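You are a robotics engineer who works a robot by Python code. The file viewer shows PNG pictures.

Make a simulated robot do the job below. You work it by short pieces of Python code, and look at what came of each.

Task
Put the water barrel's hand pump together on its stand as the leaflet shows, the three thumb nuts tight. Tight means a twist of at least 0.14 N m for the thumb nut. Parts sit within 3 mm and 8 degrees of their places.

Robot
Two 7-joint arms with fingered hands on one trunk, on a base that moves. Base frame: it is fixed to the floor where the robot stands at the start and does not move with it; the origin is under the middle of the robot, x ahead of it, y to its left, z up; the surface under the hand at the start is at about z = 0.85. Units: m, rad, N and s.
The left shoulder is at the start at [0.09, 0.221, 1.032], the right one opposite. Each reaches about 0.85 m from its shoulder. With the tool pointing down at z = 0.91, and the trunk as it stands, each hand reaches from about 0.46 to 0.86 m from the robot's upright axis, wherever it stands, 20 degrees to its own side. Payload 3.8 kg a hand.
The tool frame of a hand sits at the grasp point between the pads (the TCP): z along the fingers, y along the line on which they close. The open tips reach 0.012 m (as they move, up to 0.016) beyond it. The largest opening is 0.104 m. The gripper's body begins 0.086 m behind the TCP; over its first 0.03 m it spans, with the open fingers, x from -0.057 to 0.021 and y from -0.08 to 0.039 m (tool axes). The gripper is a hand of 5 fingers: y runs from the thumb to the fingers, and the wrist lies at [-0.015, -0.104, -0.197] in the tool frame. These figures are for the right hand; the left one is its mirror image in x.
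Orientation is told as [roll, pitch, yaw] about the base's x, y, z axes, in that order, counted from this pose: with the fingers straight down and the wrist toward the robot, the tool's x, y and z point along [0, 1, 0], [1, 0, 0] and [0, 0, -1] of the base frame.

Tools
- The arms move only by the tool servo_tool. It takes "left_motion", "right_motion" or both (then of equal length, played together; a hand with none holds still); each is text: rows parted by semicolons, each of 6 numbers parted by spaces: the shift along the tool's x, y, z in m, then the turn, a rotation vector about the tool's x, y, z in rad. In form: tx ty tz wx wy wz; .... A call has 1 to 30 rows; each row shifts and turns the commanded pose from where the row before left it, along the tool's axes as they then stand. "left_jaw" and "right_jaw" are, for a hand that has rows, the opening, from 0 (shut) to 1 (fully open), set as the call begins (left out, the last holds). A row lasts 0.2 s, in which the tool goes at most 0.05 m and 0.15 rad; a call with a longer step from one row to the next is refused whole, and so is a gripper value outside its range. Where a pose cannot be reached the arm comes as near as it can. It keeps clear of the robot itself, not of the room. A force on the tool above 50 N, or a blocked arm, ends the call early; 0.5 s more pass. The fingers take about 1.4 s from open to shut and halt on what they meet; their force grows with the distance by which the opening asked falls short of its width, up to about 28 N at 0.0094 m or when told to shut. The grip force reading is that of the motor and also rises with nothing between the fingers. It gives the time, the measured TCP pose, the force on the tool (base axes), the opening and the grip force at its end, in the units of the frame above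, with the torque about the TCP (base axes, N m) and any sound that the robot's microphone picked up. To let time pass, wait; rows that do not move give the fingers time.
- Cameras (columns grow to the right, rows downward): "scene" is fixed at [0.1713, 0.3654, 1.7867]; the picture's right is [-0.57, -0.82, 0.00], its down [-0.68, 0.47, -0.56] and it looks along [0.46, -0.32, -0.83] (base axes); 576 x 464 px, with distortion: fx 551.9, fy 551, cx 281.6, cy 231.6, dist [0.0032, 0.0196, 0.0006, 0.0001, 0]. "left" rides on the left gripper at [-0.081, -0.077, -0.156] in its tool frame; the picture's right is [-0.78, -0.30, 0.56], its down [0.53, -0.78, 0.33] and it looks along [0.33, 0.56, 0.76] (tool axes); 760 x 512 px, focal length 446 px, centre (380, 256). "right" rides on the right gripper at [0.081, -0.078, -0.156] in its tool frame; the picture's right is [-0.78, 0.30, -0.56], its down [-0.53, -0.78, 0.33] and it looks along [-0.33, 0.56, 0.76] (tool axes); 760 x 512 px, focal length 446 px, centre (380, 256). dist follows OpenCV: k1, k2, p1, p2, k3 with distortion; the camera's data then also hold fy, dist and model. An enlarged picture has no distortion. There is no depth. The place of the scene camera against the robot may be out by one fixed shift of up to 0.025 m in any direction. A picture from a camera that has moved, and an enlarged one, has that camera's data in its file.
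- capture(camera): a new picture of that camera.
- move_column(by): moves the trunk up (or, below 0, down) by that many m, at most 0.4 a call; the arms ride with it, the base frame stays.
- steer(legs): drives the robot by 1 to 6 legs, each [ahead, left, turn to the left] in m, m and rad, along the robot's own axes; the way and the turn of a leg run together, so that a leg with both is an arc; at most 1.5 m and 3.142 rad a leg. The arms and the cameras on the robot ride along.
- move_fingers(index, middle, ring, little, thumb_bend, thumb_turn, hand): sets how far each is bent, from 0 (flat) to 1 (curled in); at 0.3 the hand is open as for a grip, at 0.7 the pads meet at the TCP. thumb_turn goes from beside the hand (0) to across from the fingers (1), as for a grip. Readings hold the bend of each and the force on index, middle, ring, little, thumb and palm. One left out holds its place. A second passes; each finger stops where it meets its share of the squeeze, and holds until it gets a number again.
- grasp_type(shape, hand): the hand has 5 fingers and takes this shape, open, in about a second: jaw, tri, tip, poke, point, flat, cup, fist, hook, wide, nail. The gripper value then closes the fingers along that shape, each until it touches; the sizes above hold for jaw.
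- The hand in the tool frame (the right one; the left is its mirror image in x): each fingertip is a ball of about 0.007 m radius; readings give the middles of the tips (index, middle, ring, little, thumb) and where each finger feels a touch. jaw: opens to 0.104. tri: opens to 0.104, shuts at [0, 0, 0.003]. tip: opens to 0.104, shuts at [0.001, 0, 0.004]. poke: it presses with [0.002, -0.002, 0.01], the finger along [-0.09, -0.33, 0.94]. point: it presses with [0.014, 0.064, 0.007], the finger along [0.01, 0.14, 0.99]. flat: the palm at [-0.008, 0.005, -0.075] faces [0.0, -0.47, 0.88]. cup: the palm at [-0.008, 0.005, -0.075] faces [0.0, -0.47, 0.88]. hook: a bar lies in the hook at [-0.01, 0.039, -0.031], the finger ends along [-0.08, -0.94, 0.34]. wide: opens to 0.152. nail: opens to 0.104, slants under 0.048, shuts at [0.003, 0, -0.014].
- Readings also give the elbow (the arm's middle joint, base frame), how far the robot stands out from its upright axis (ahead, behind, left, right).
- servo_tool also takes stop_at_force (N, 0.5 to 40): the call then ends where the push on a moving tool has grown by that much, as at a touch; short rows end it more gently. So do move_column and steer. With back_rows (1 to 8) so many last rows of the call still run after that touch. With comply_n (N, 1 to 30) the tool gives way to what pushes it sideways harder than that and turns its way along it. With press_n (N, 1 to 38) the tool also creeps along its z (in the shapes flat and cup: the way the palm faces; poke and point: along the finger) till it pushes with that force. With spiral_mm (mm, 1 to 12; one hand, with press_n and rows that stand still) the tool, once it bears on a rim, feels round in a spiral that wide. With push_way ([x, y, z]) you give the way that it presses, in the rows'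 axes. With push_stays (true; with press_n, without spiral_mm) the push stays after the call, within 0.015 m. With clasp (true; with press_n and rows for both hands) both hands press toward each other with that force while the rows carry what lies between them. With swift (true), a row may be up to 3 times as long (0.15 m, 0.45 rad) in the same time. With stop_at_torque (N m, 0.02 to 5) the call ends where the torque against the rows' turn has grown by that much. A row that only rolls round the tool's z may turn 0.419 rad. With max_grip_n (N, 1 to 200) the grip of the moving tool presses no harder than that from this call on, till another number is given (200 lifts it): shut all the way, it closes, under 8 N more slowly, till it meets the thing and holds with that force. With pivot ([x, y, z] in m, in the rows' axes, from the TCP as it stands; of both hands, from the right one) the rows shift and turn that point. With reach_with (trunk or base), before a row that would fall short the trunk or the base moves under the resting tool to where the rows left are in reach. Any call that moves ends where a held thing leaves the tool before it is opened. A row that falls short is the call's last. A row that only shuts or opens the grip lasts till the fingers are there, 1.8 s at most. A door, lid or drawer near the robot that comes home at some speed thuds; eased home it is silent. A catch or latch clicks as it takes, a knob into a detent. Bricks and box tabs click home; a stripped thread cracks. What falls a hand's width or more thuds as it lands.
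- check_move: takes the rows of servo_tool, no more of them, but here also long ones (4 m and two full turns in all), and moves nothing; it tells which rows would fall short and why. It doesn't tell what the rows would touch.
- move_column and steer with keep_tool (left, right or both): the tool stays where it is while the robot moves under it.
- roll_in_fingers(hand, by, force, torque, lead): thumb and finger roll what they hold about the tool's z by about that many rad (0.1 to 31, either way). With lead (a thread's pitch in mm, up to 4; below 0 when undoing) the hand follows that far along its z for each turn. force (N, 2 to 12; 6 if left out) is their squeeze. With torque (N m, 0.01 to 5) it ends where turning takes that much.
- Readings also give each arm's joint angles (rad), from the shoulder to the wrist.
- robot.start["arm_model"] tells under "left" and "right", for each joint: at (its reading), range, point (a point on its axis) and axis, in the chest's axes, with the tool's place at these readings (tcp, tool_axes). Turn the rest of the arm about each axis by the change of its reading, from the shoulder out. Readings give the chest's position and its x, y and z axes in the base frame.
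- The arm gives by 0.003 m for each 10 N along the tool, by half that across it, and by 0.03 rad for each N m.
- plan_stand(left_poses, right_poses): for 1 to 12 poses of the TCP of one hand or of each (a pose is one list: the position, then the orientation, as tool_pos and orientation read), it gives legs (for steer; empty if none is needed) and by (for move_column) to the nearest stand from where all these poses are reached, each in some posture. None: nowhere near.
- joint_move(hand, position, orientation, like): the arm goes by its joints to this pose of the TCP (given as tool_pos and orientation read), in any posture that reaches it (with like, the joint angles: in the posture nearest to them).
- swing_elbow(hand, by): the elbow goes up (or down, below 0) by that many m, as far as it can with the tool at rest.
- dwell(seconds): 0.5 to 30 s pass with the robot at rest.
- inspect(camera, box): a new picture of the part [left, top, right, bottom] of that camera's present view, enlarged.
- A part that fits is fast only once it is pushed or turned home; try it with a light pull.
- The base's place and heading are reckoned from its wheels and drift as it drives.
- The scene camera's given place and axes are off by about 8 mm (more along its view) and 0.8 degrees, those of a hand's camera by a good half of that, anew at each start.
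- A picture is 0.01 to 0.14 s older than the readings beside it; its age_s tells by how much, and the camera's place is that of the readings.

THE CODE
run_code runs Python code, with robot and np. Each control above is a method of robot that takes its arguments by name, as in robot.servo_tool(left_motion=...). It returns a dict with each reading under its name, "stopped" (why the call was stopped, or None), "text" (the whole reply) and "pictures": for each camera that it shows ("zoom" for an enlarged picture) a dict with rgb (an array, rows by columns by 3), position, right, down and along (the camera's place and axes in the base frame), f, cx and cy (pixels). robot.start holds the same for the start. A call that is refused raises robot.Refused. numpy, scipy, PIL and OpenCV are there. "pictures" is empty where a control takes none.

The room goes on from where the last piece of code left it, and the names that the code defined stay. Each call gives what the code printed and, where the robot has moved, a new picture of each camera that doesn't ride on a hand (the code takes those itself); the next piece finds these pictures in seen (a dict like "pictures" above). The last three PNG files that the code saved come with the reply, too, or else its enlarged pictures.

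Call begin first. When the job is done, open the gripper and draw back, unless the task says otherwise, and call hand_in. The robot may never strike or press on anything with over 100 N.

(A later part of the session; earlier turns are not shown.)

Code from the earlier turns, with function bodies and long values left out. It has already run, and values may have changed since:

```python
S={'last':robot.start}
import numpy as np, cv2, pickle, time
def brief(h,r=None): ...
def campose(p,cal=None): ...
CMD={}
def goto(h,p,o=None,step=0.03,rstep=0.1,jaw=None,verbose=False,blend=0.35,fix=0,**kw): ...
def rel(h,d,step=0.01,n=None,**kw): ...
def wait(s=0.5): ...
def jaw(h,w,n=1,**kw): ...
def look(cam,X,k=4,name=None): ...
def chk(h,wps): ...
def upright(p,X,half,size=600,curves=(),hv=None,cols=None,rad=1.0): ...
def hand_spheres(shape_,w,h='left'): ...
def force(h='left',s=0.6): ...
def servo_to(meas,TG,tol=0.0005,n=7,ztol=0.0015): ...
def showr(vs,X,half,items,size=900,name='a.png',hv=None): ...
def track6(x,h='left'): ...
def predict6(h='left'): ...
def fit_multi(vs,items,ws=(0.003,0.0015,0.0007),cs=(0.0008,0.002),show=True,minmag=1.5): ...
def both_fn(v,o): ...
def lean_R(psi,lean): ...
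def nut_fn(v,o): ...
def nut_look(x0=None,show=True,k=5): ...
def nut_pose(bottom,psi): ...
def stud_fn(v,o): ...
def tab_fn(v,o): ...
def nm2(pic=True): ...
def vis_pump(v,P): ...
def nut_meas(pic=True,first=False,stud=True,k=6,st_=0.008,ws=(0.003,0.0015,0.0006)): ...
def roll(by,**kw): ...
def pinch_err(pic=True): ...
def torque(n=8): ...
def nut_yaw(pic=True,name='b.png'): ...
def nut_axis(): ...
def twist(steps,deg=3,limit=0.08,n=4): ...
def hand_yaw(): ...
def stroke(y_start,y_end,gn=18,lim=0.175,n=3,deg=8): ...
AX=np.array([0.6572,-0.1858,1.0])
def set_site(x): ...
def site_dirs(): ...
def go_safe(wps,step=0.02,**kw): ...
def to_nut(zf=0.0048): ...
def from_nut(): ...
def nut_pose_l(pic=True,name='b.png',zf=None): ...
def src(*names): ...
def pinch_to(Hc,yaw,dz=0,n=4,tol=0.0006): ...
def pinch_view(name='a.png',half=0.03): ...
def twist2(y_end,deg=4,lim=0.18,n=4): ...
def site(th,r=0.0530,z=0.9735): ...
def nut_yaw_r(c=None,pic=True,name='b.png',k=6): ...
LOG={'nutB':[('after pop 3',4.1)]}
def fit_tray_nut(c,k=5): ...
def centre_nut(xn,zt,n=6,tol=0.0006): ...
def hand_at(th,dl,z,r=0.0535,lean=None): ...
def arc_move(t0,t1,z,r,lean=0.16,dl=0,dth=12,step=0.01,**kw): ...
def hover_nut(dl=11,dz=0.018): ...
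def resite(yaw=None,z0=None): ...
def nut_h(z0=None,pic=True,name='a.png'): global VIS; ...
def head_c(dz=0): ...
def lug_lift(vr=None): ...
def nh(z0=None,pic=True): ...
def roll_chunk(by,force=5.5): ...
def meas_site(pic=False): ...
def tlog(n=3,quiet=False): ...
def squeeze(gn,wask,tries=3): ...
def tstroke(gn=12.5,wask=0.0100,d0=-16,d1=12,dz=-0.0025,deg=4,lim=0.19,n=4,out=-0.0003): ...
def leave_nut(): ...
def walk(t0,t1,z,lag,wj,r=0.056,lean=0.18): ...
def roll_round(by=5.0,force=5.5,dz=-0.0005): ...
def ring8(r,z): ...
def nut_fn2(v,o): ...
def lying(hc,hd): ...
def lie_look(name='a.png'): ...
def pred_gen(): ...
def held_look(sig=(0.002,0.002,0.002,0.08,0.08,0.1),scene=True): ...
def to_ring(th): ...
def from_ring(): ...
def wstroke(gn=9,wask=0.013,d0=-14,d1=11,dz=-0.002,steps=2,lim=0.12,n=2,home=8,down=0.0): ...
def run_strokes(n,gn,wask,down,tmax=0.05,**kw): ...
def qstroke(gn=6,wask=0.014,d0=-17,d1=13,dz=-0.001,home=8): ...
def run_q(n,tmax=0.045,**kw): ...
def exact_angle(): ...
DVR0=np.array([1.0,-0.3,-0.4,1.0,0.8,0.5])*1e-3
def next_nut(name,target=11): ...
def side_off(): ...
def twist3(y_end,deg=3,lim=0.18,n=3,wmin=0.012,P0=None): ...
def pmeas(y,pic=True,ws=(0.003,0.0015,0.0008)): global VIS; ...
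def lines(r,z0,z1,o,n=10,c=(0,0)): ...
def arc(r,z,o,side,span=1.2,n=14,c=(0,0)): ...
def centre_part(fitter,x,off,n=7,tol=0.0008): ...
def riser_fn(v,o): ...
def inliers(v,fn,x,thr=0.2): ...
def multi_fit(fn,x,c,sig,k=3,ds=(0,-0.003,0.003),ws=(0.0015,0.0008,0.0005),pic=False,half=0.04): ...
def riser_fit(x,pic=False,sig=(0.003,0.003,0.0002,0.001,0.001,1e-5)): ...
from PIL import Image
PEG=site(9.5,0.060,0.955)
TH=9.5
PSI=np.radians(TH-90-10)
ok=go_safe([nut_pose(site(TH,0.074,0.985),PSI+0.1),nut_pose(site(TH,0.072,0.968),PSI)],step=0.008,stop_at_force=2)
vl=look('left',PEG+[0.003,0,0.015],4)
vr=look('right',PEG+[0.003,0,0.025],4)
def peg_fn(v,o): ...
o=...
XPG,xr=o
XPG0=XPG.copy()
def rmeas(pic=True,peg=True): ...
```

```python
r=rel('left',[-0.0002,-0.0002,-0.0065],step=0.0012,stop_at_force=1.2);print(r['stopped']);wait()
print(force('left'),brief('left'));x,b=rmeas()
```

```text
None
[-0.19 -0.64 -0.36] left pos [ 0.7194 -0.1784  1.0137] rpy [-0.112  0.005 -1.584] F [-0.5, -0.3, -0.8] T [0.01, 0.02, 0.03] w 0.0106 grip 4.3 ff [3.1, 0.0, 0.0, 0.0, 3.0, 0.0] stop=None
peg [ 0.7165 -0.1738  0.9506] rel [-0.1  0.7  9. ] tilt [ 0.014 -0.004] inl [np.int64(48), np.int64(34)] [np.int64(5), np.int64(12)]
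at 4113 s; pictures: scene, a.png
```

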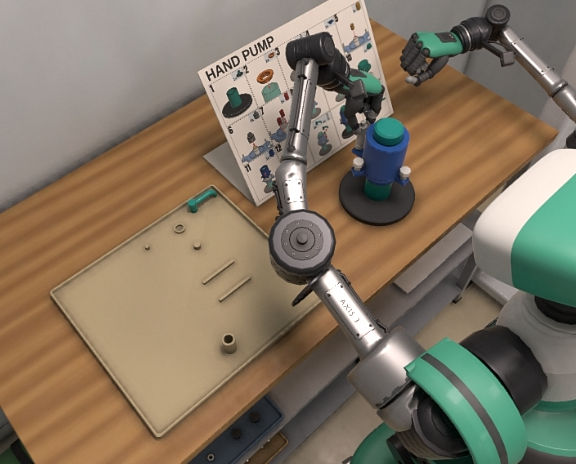

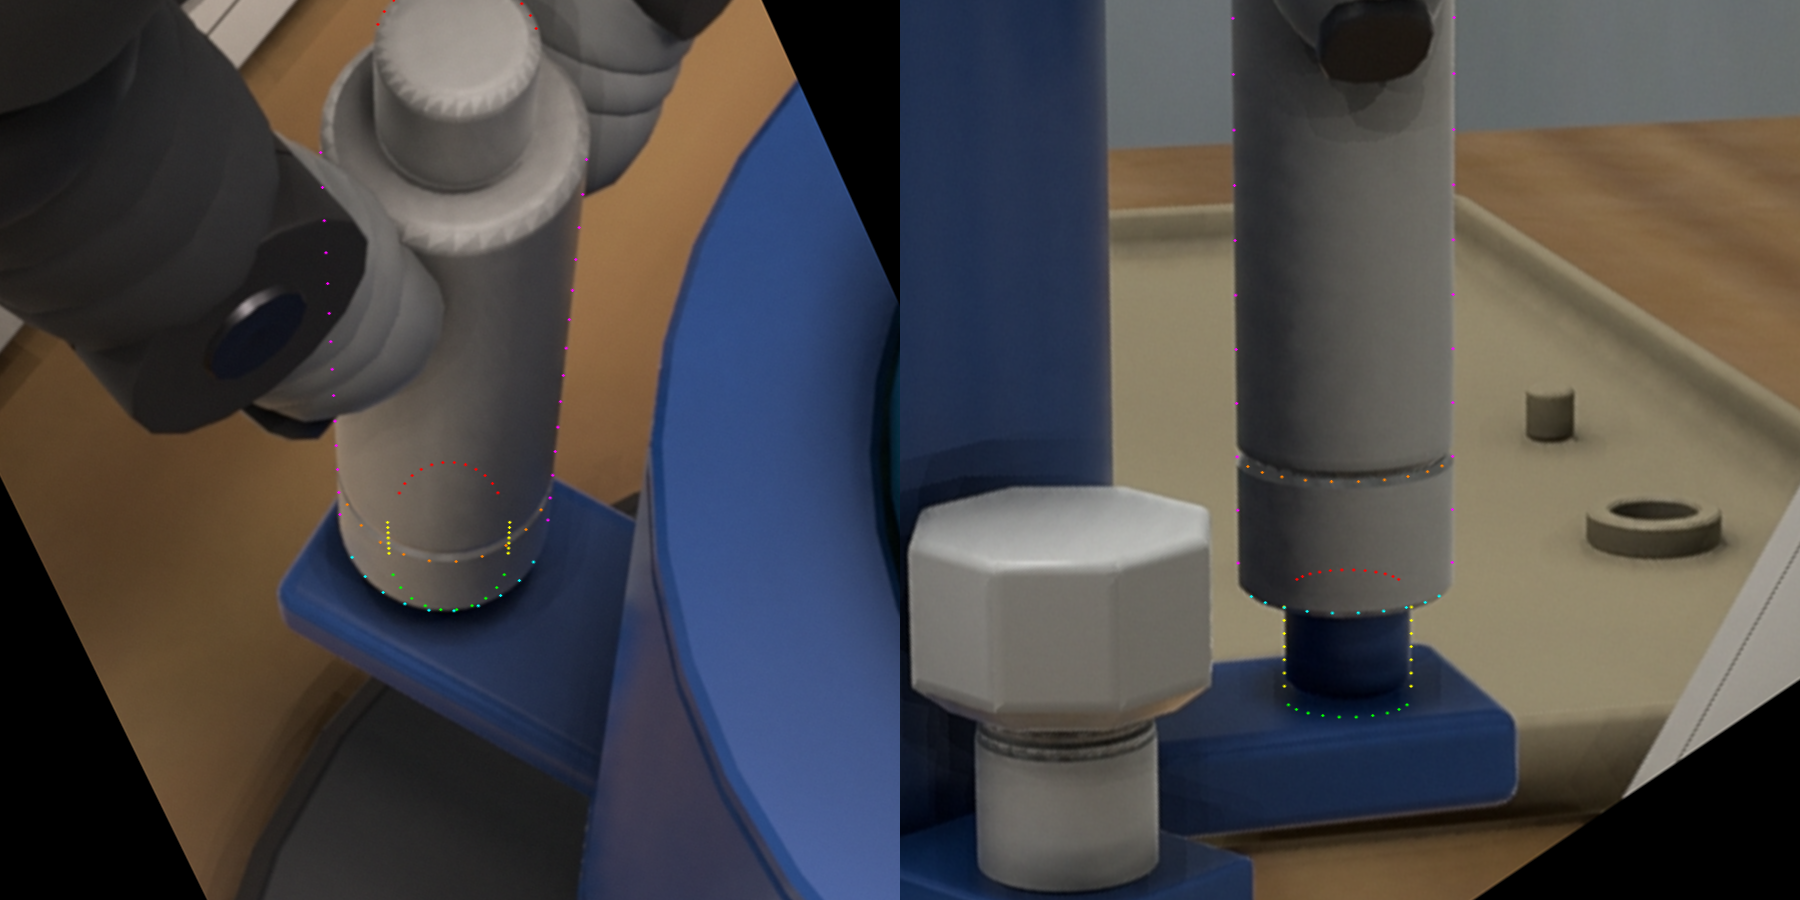

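```python
def peg_fn(v,o):
    z=S.get('zfoot',0.02)
    out=[('pb',arc(0.005,0.0,o,'near',1.2,10))]
    if o[2]<0.1 and z>0.004: out.append(('pl',lines(0.005,0.001,min(z-0.002,0.0075),o,5)))
    return out
r=rel('left',[0,0,-0.004],step=0.001,stop_at_force=1.5);print(r['stopped']);wait()
print(force('left'),brief('left'));S['zfoot']=0.005;x,b=rmeas()
```

```text
None
[ 0.04 -0.13 -0.14] left pos [ 0.7189 -0.1776  1.0073] rpy [-0.112  0.005 -1.584] F [0.7, -0.8, -0.9] T [0.01, -0.02, 0.0] w 0.0106 grip 3.9 ff [3.0, 0.1, 0.1, 0.0, 3.0, 0.0] stop=None
peg [ 0.7169 -0.1753  0.9506] rel [-0.5  3.9  4.1] tilt [ 0.025 -0.009] inl [np.int64(49), np.int64(32)] [np.int64(5), np.int64(6)]
at 4115 s; pictures: scene, a.png
```

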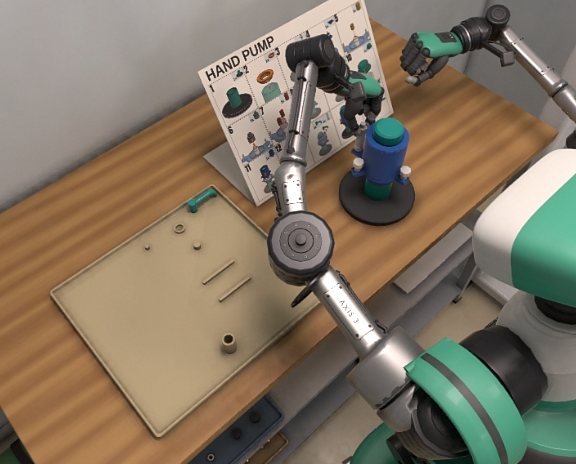

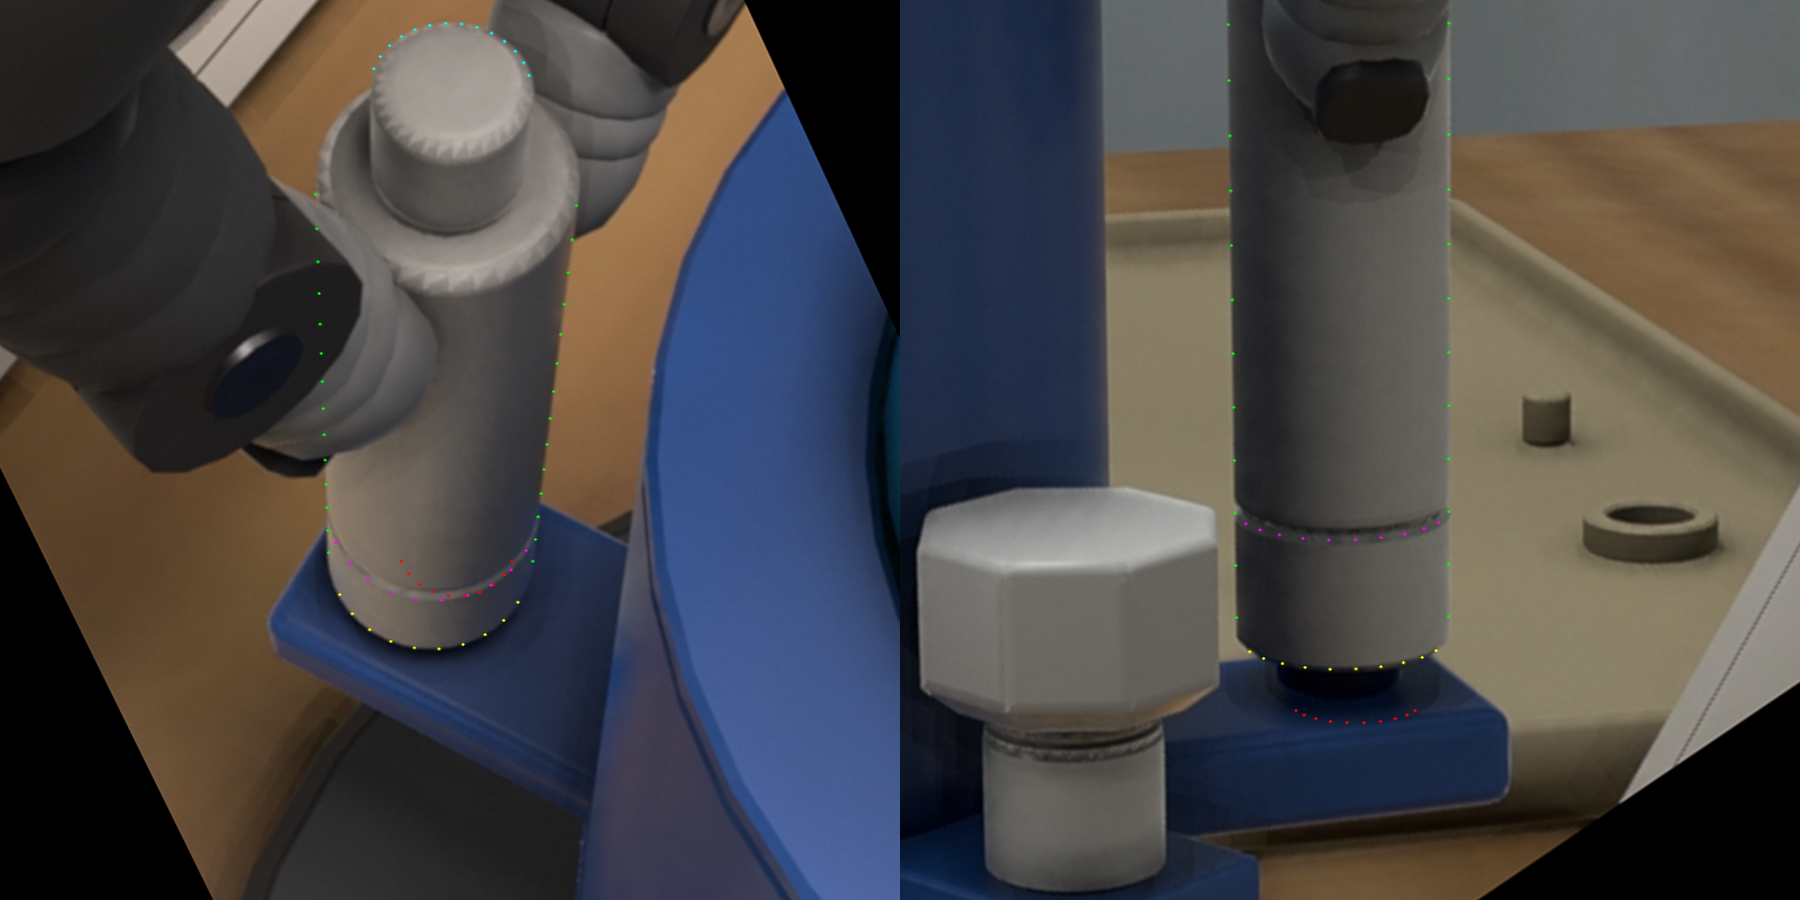

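```python
def rmeas2(pic=True,x=None):
    x=predict6() if x is None else x
    c=x[:3]*[1,1,0]+[0,0,0.972]
    vl=look('left',c,3.5);vr=look('right',c+[0,0,0.015],3.5);vr['dv']=S['dvr2'].copy();vl['dv']=np.zeros(6)
    x=fit_multi([vl,vr],[(riser_fn,x,(0.002,0.002,0.002,0.02,0.02,1e-5))],ws=(0.002,0.001,0.0005),show=False)[0]
    print('riser',np.round(x,4),'inl',[inliers(v,riser_fn,x) for v in (vl,vr)])
    if pic: showr([vl,vr],c,0.035,[(riser_fn,x)],900)
    S['xr']=x;return x
for i in range(3):
    r=rel('left',[0,0,-0.002],step=0.001,stop_at_force=1.5);F=force('left');print(r['stopped'],F,brief('left'))
    if r['stopped'] or F[2]>1.0: break
x=rmeas2()
```

```text
None [ 0.23 -0.25  0.16] left pos [ 0.7189 -0.177   1.0058] rpy [-0.112  0.005 -1.584] F [-0.3, -0.3, -0.1] T [0.01, -0.04, 0.01] w 0.0088 grip 3.8 ff [2.7, 0.0, 0.0, 0.0, 2.7, 0.0] stop=None
stopped in row 2 (left hand): the force on the tool changed by as much as was asked; the commanded pose now lies on the row's line, as far along as the tool got [ 0.44 -0.16  1.53] left pos [ 0.7189 -0.1785  1.0039] rpy [-0.112  0.005 -1.584] F [0.3, 0.4, 2.3] T [0.01, 0.02, -0.01] w 0.0087 grip 4.2 ff [2.7, 0.0, 0.0, 0.0, 2.9, 0.0] stop=None
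riser [ 0.7161 -0.1714  0.9497  0.042   0.0015 -1.579 ] inl [np.int64(46), np.int64(28)]
at 4119 s; pictures: scene, a.png
```

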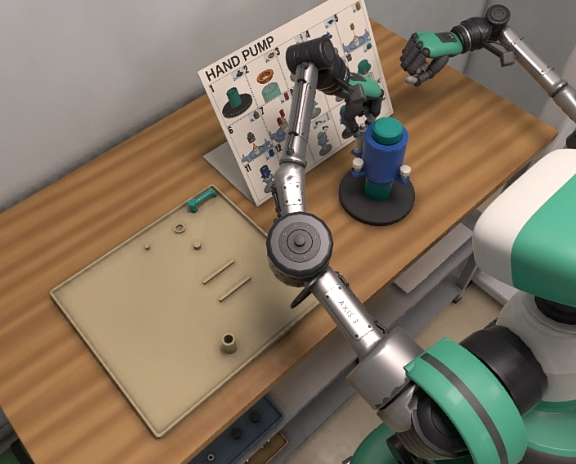

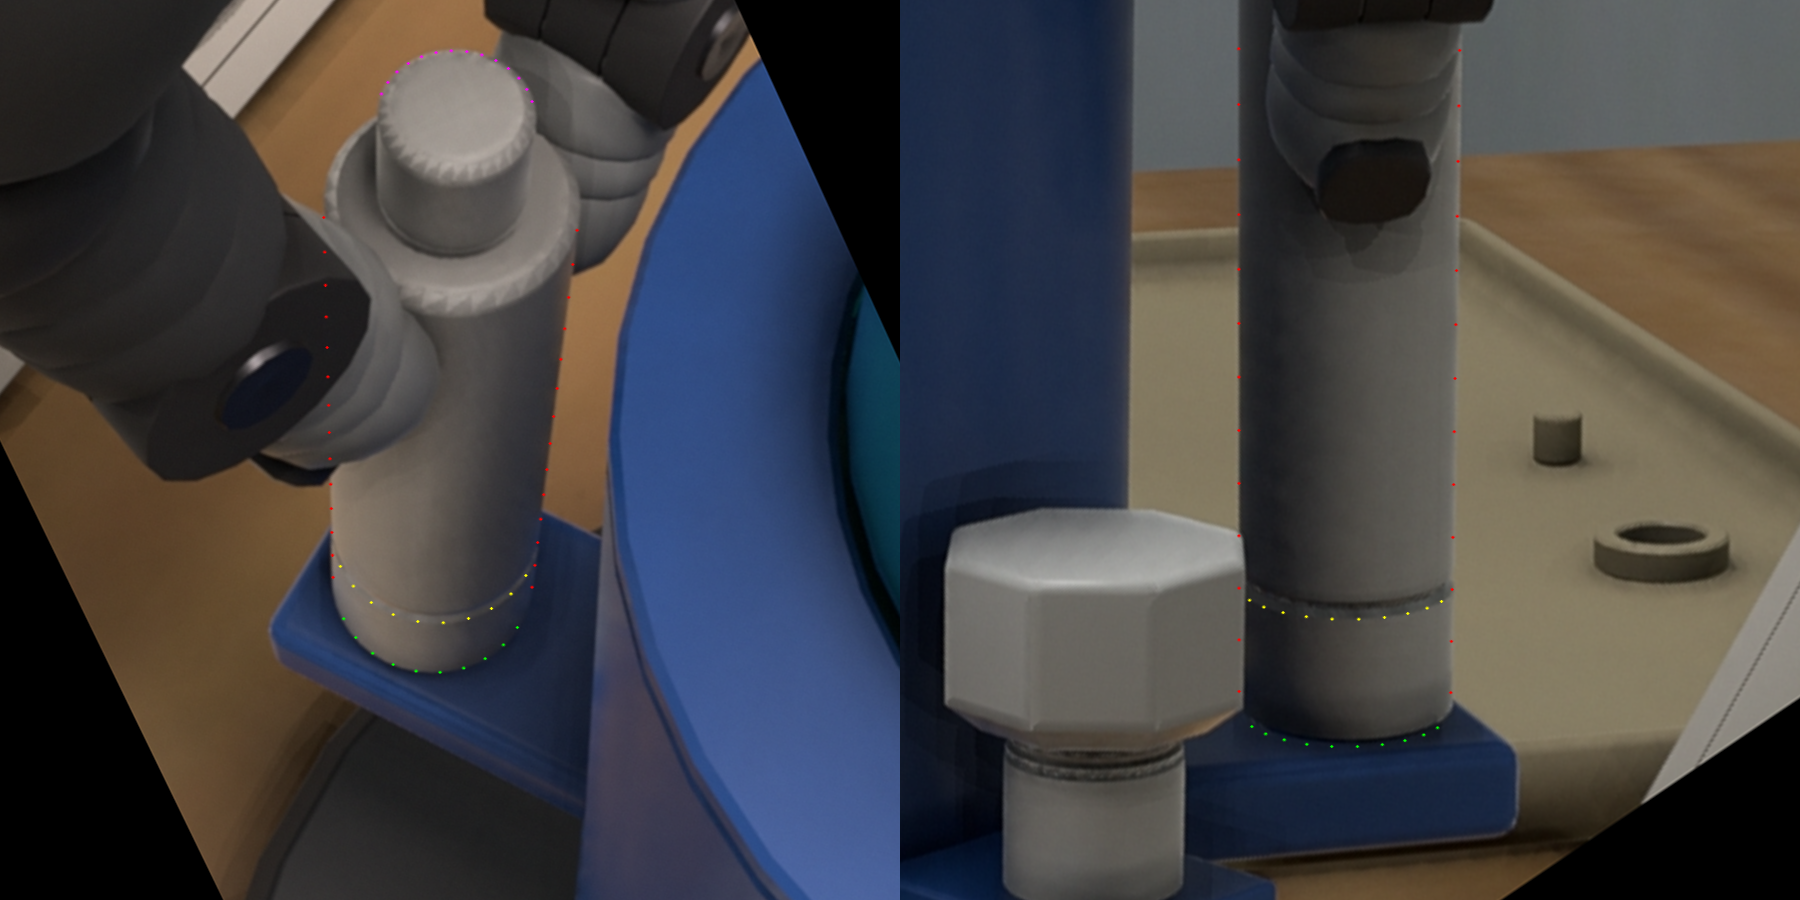

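```python
jaw('left',0.032,max_grip_n=5);wait();print(brief('left'),force('left'))
x=rmeas2(x=S['xr'].copy())
```

```text
left pos [ 0.7185 -0.178   1.0039] rpy [-0.112  0.005 -1.584] F [0.5, -0.3, 0.0] T [-0.02, 0.03, 0.01] w 0.0320 grip 0.0 ff [0.0, 0.0, 0.0, 0.0, 0.1, 0.0] stop=None [ 0.08 -0.07  0.32]
riser [ 0.7164 -0.1716  0.9506 -0.0023  0.0003 -1.579 ] inl [np.int64(48), np.int64(34)]
at 4122 s; pictures: scene, a.png
```

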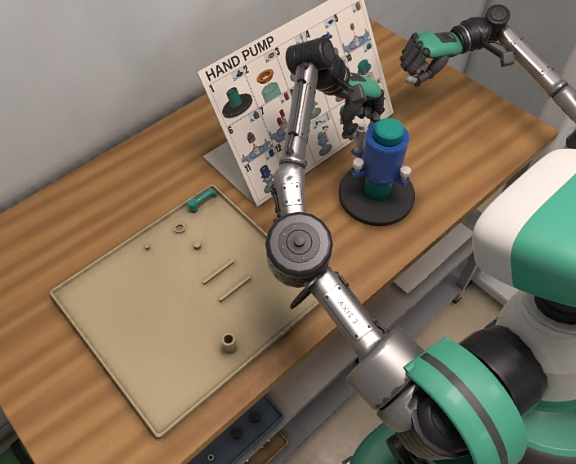

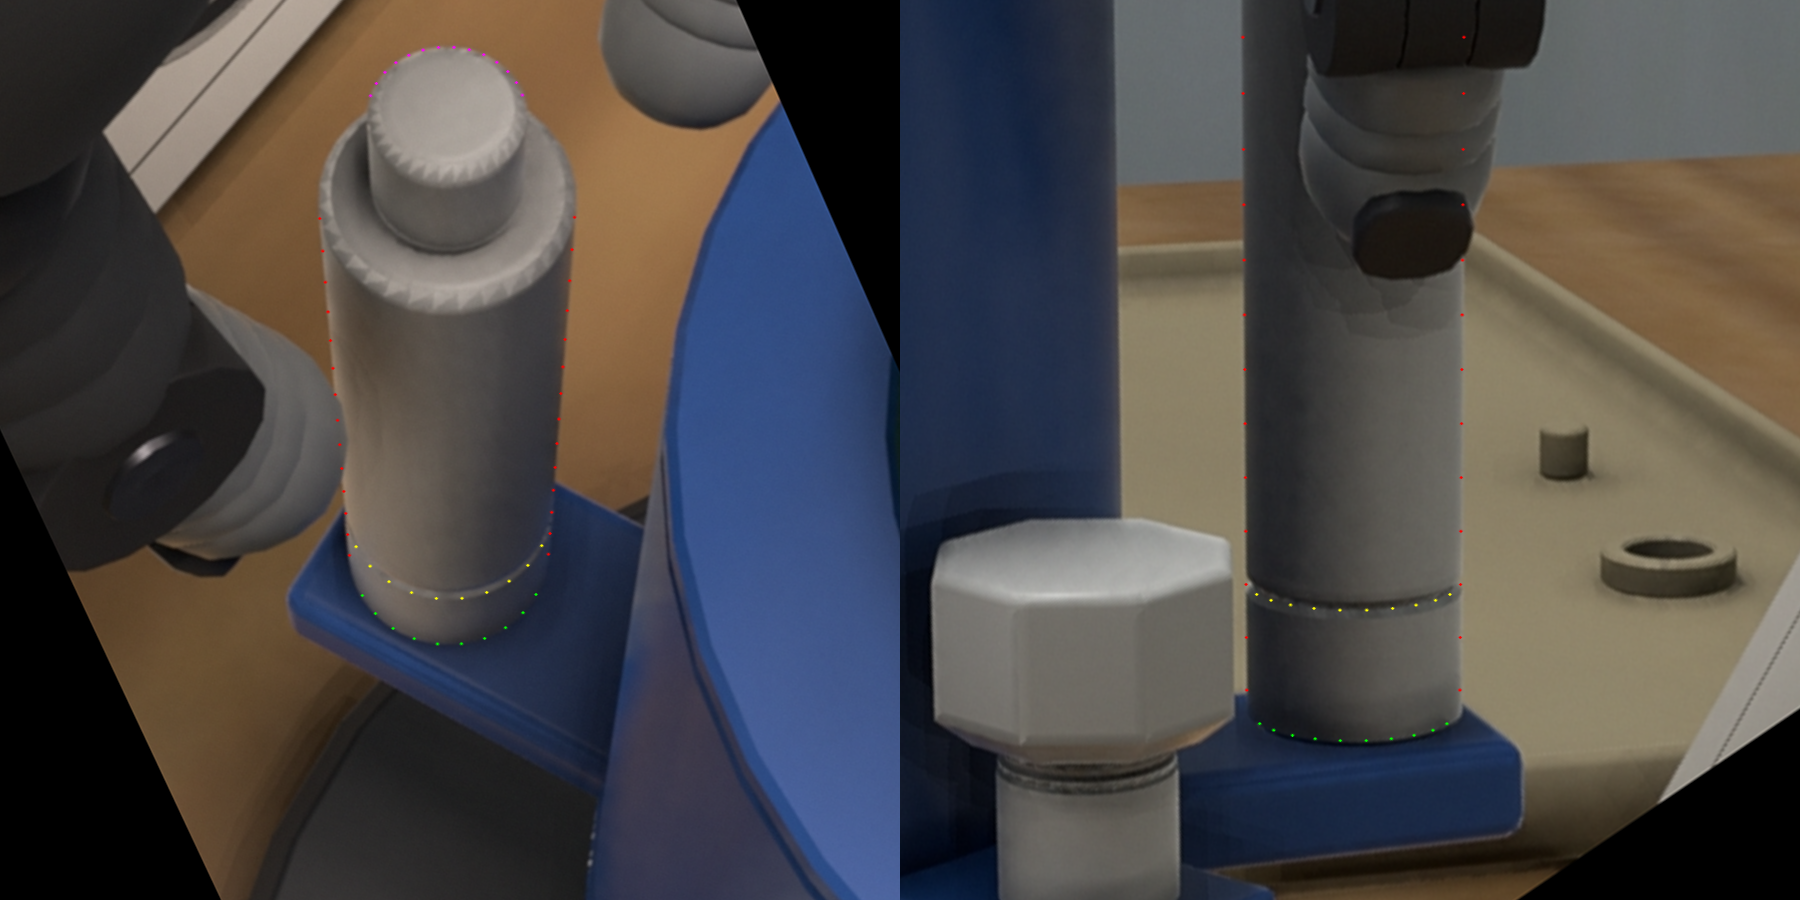

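```python
XRS=x.copy();TH=np.degrees(np.arctan2(x[1]-AX[1],x[0]-AX[0]));print('heading',TH,np.hypot(x[1]-AX[1],x[0]-AX[0]))
p,R=CMD['left']
ok=go_safe([(p+[0.012,0.002,0.012],R),(p+[0.024,0.004,0.035],R)],step=0.005,stop_at_force=1.5);print(ok)
t=np.radians(TH)
ok=ok and go_safe([(site(TH+4,0.088,1.09),lean_R(t-np.pi/2+0.35,0.08)),([0.72,-0.03,1.10],lean_R(-0.7,0.08)),([0.80,0.15,1.03],lean_R(0.14,0.1)),([0.825,0.16,0.96],lean_R(0.14,0.1))],step=0.02);wait();print(ok,brief('left'))
HUB=np.array([0.8415,0.1554,0.875])
vl=look('left',HUB+[0.003,-0.02,0],4)
Image.fromarray(upright(vl,HUB+[0.003,-0.02,0],0.05,1000)).save('a.png')
vr=look('right',XRS[:3]+[0,0,0.005],6);vr['dv']=S['dvr2'].copy();Image.fromarray(upright(vr,XRS[:3]+[0,0,0.005],0.018,800)).save('b.png')
```

```text
heading 13.517072032354143 0.060845907711300246
True
True left pos [0.8272 0.1572 0.9588] rpy [-0.1    0.005  0.133] F [-0.1, 0.2, 0.0] T [0.0, 0.01, 0.0] w 0.0320 grip 0.0 ff [0.0, 0.0, 0.0, 0.0, 0.0, 0.1] stop=None
at 4133 s; pictures: scene, a.png, b.png
```

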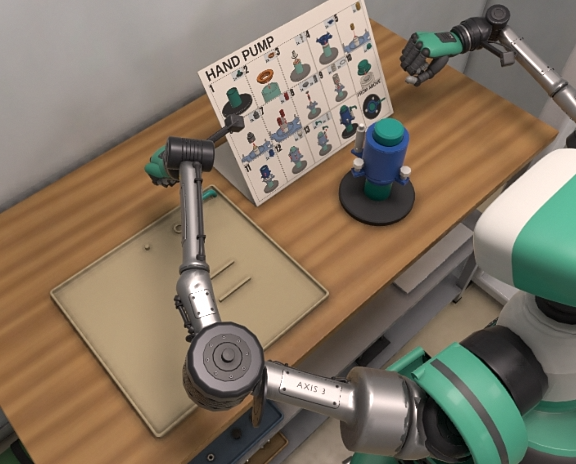

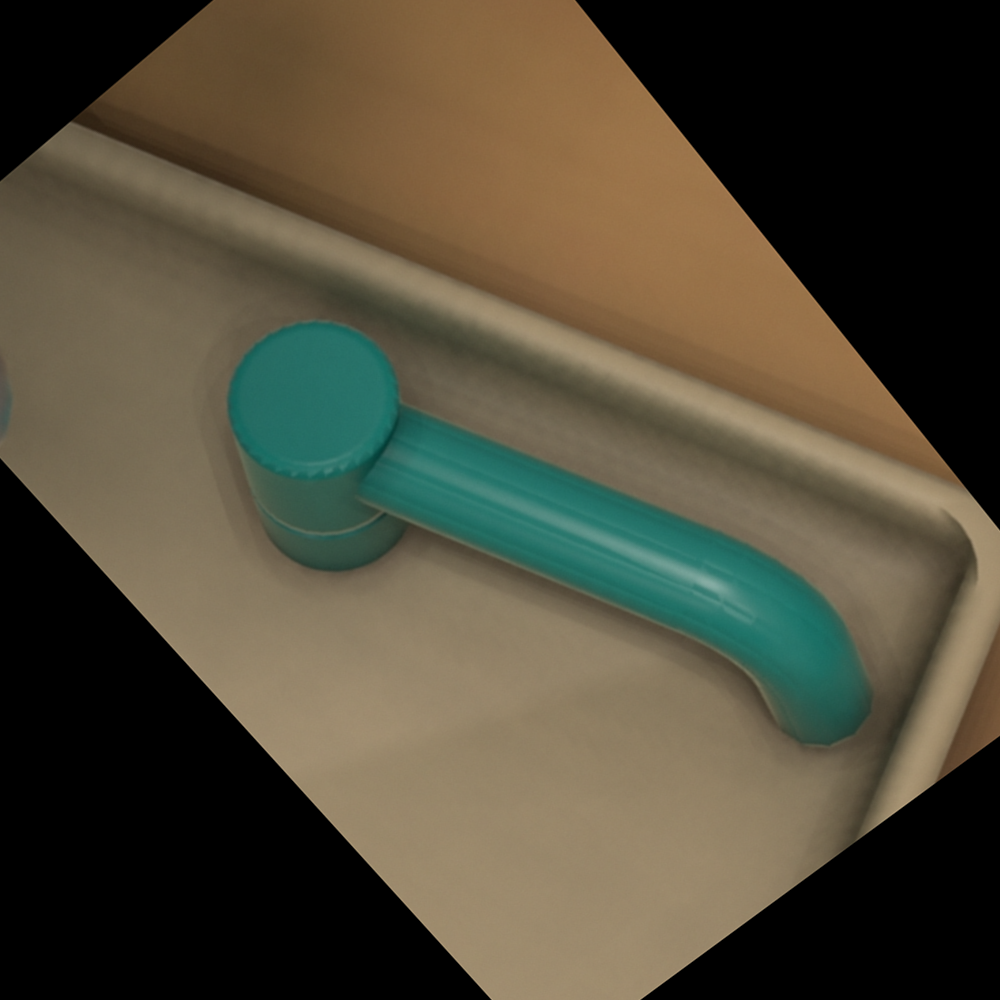

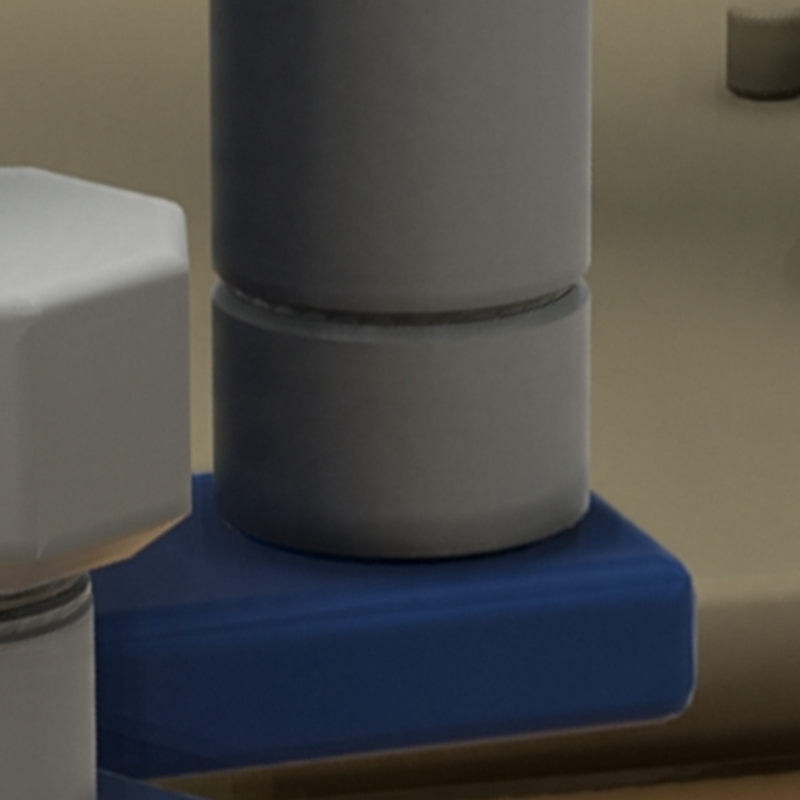

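```python
sp_=hand_spheres('tip',0.012)
print(type(sp_),np.shape(sp_) if not isinstance(sp_,tuple) else [np.shape(a) for a in sp_])
A_=np.array(sp_);print(np.round(A_[A_[:,2]>-0.06]*1000).astype(int).tolist())
r=wait();print(np.round(np.array(r['left_fingertips'])*1000,1));print({k:v for k,v in r.items() if k.startswith('left') or k.startswith('right')})
print(campose(vr)[0])
```

```text
<class 'numpy.ndarray'> (83, 4)
[[0, 13, 4, 7], [-1, 16, -1, 8], [-2, 19, -6, 8], [-2, 19, -6, 8], [-2, 21, -13, 8], [-3, 23, -19, 8], [-3, 25, -25, 9], [-4, 27, -31, 9], [-4, 27, -31, 9], [-6, 27, -43, 9], [-7, 27, -54, 10], [9, 28, -54, 9], [9, 28, -43, 9], [9, 28, -31, 9], [9, 28, -31, 9], [9, 22, -31, 9], [9, 15, -31, 8], [9, 8, -31, 8], [9, 2, -31, 8], [9, 2, -31, 8], [9, -1, -39, 8], [9, -4, -47, 7], [26, 28, -58, 9], [26, 28, -49, 9], [26, 28, -39, 9], [26, 28, -39, 9], [26, 22, -39, 9], [26, 15, -39, 8], [26, 8, -39, 8], [26, 2, -39, 8], [26, 2, -39, 8], [26, -1, -47, 8], [26, -4, -55, 7], [40, 28, -54, 9], [40, 28, -46, 9], [40, 28, -46, 9], [40, 22, -46, 9], [40, 15, -46, 8], [40, 8, -46, 8], [40, 2, -46, 8], [40, 2, -46, 8], [40, -1, -54, 8], [0, -13, 2, 8], [0, -18, -4, 8], [0, -22, -10, 8], [0, -27, -16, 9], [0, -27, -16, 9], [0, -29, -25, 9], [-1, -31, -33, 10], [-2, -33, -42, 10], [-2, -35, -50, 11], [-2, -35, -50, 13]]
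[[  0.1  23.5   4.7]
 [  9.1  -3.9 -47.1]
 [ 25.5  -7.4 -55.3]
 [ 35.7  -8.3 -61.4]
 [ -0.4 -23.5   3.1]]
{'left_tool_pos': [0.8271, 0.1573, 0.9601], 'left_orientation': [-0.1, 0.005, 0.133], 'left_force': [0.2, -0.8, 0.1], 'left_mean force': [-0.16, -0.18, 0.36], 'left_torque': [0.02, -0.01, 0.02], 'left_width': 0.032, 'left_finger_force': 0.0, 'left_shape': 'tip', 'left_bend': [0.57, 0.93, 0.95, 0.96, 0.57, 1.0], 'left_finger forces': [0.0, 0.0, 0.0, 0.0, 0.1, 0.0], 'left_fingertips': [[0.0001, 0.0235, 0.0047], [0.0091, -0.0039, -0.0471], [0.0255, -0.0074, -0.0553], [0.0357, -0.0083, -0.0614], [-0.0004, -0.0235, 0.0031]], 'left_joint angles': [2.258, 0.883, -1.822, 1.388, 1.489, -1.115, 0.71], 'left_elbow': [0.4195, 0.3048, 1.1106], 'right_tool_pos': [0.7937, -0.3553, 0.9769], 'right_orientation': [0.005, -0.719, 1.342], 'right_force': [-0.6, 0.1, 0.1], 'right_mean force': [-0.16, -0.05, 0.06], 'right_torque': [0.02, -0.01, 0.0], 'right_width': 0.0, 'right_finger_force': 0.0, 'right_shape': 'fist', 'right_bend': [1.0, 1.0, 1.0, 1.0, 0.86, 0.85], 'right_finger forces': [0.0, 0.0, 0.0, 0.0, 0.1, 0.0], 'right_fingertips': [[0.0055, -0.0048, -0.0586], [-0.0107, -0.0075, -0.0568], [-0.0242, -0.0107, -0.0619], [-0.037, -0.0105, -0.0669], [0.0191, 0.0175, -0.02]], 'right_joint angles': [1.587, 0.81, -0.942, 0.935, 2.47, -1.386, -1.292], 'right_elbow': [0.4383, -0.5412, 0.9964]}
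[ 0.678  -0.4949  1.0508]
at 4134 s; pictures: scene
```

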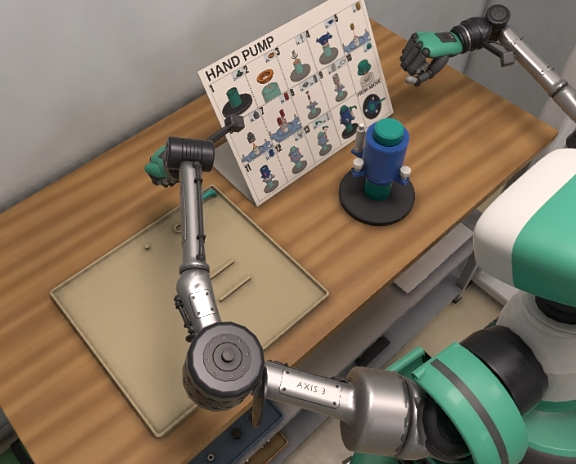

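```python
for th in (-83,-95):
  for ln in (0,-0.12):
    R=lean_R(np.radians(th+90),ln)
    print(th,ln,chk('left',[([0.76,0.05,1.11],R),(site(th,0.06,1.12),R),(site(th,0.06,1.06),R),(site(th,0.06,1.03),R)]))
```

```text
-83 0 every row is in reach
-83 -0.12 every row is in reach
-95 0 every row is in reach
-95 -0.12 every row is in reach
at 4134 s; pictures: scene
```

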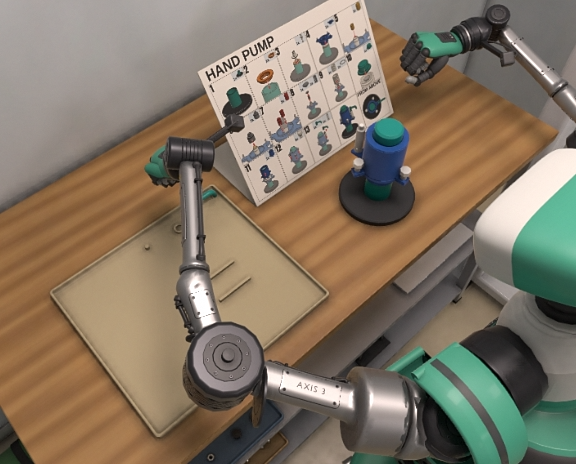

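```python
print(S['nut'],LOG.get('exact'))
ok=to_ring(TH+60);print(ok,brief('left'))
if ok:
    ok=walk(TH+60,11,0.972,7.5,0.032,r=0.054,lean=0.14);wait();print(ok,brief('left'))
    X=pmeas(11,pic=True)
```

```text
C [('C', np.float64(29.1)), ('C', np.float64(19.9)), ('B', np.float64(15.9)), ('B', np.float64(13.1)), ('B', np.float64(11.5)), ('A', np.float64(30.9)), ('A', np.float64(25.2)), ('A', np.float64(19.0)), ('C', np.float64(19.3))]
True left pos [ 0.677  -0.1273  1.0052] rpy [-0.159 -0.001 -0.296] F [-0.2, 0.1, 0.5] T [0.02, 0.02, 0.02] w 0.0320 grip 0.0 ff [0.0, 0.0, 0.0, 0.1, 0.1, 0.0] stop=None
True left pos [ 0.7121 -0.1831  0.9753] rpy [-0.139 -0.004 -1.547] F [0.1, 0.5, -0.1] T [-0.01, 0.02, 0.0] w 0.0322 grip 0.1 ff [0.1, 0.0, 0.0, 0.1, 0.4, 0.0] stop=None
True left pos [ 0.7194 -0.177   1.0045] rpy [-0.162  0.001 -1.383] F [-0.1, -0.2, 0.7] T [0.0, 0.0, -0.04] w 0.0299 grip 0.1 ff [0.0, 0.0, 0.0, 0.1, 0.0, 0.0] stop=None
r 0 bot:0.26(22) sil:0.08(13) tab0:0.09(12) tab2:0.14(23) capb:0.07(8) stud0:0.09(8) stud2:0.22(8)
l 0 bot:0.30(25) sil:0.08(19) tab0:0.15(16) tab1:0.17(13) capb:0.11(16) hole:0.19(16) captop:0.30(13) stud0:0.65(7)
right dv [ 1.2 -0.  -1.1  0.6  0.1  1.8]
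left dv [ 0.1  0.2  0.  -0.2 -1.7  0.8]
pump [ 0.6584 -0.1845  0.9503 -0.      0.001 ] yaw 11.38
at 4162 s; pictures: scene, a.png
```

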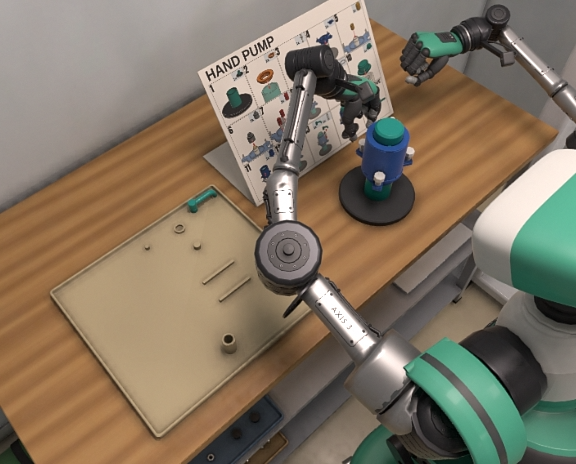

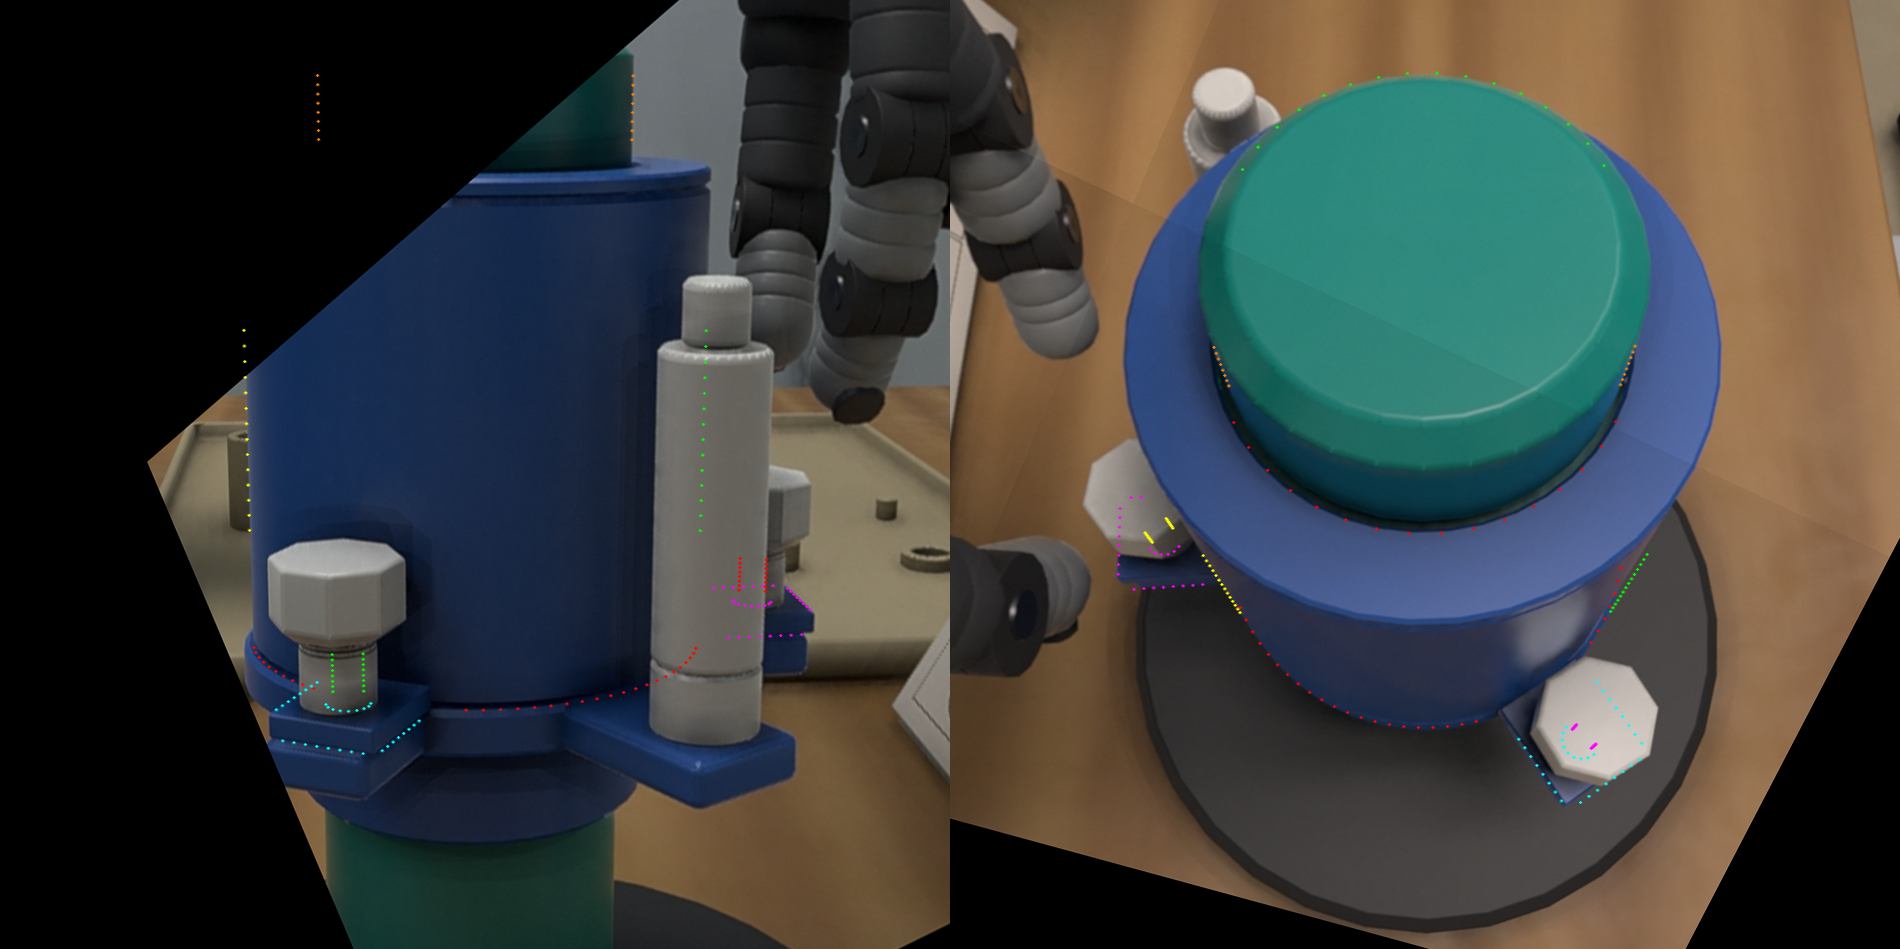

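```python
set_site(np.r_[X[:2]+[0.0003,-0.0003],0.95,0,0,X[5]]);S['nz']=0.0047;S['lift']=0;S['nut']='B';VIS=vis_pump
hover_nut(dz=0.02);wait()
X=pmeas(11.4,pic=False);set_site(np.r_[X[:2]+[0.0003,-0.0003],0.95,0,0,X[5]])
x,rl,ct=nut_pose_l(pic=True,zf=0.0047);print(np.degrees(x[5]),(np.degrees(x[5]-X[5]))%45)
```

```text
pump [ 0.6582 -0.1847  0.95   -0.0011 -0.001 ] yaw 11.94
nut yaw 24.1, on pump 12.1 (mod 45), flats vs pinch 1.0, inliers 18, centre in tool [-0.9  0.7 23.1]
24.056113193378838 12.119399090819693
at 4164 s; pictures: scene, b.png
```

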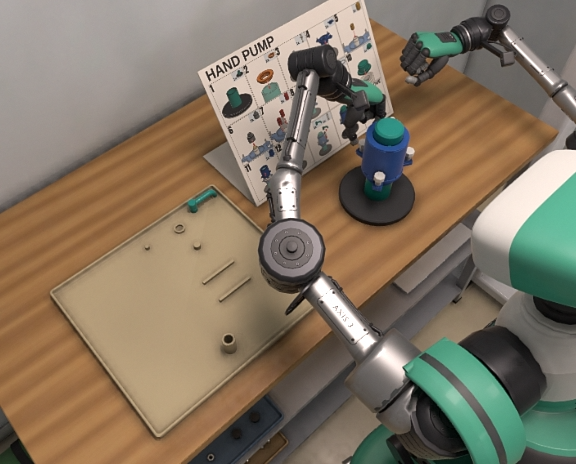

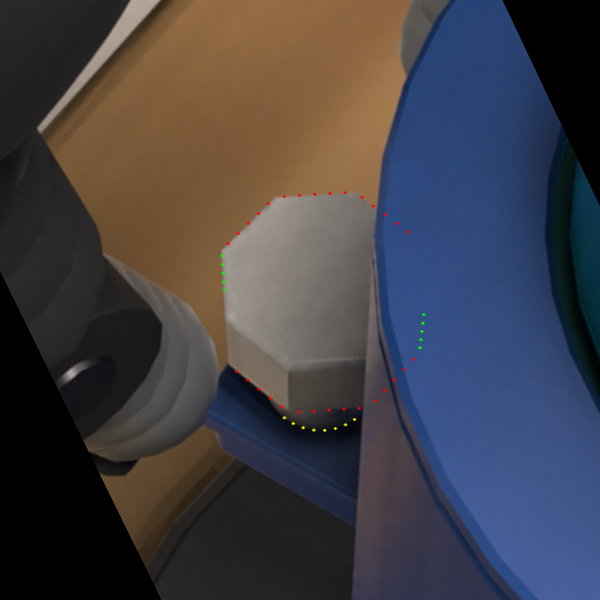

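```python
th=np.degrees(S['tab'][5]);go_safe([hand_at(th,0,1.0,0.063,0.16)],step=0.006,stop_at_force=2.5)
ok=walk(th+120,97,0.972,7.5,0.032,r=0.054,lean=0.14);wait();print(ok,brief('left'))
X=pmeas(97,pic=True)
```

```text
True left pos [ 0.6592 -0.1331  0.9739] rpy [-0.139 -0.003 -0.042] F [-1.0, 0.8, -0.2] T [-0.03, 0.01, 0.0] w 0.0333 grip 0.0 ff [0.1, 0.1, 0.0, 0.1, 0.3, 0.0] stop=None
True left pos [ 0.6514 -0.1237  1.0023] rpy [-0.162  0.003  0.121] F [0.3, -0.1, 0.3] T [0.01, 0.0, -0.02] w 0.0326 grip 0.1 ff [0.0, 0.0, 0.0, 0.0, 0.0, 0.0] stop=None
r 0 bot:0.13(15) sil:0.08(23) tab1:0.15(4) tab2:0.27(25) capb:0.07(8) stud1:0.42(6) stud2:0.63(9)
l 0 bot:0.16(6) sil:0.30(14) tab0:0.18(13) tab1:0.40(11) capb:0.06(16) hole:0.11(16) captop:0.41(11) stud0:0.37(11)
right dv [ 1.2 -0.  -1.1  2.1  0.3  0.1]
left dv [-0.2  0.3 -0.3  1.3 -1.6  1.1]
pump [ 0.6586 -0.1845  0.9502 -0.0048  0.0055] yaw 98.62
at 4190 s; pictures: scene, a.png
```

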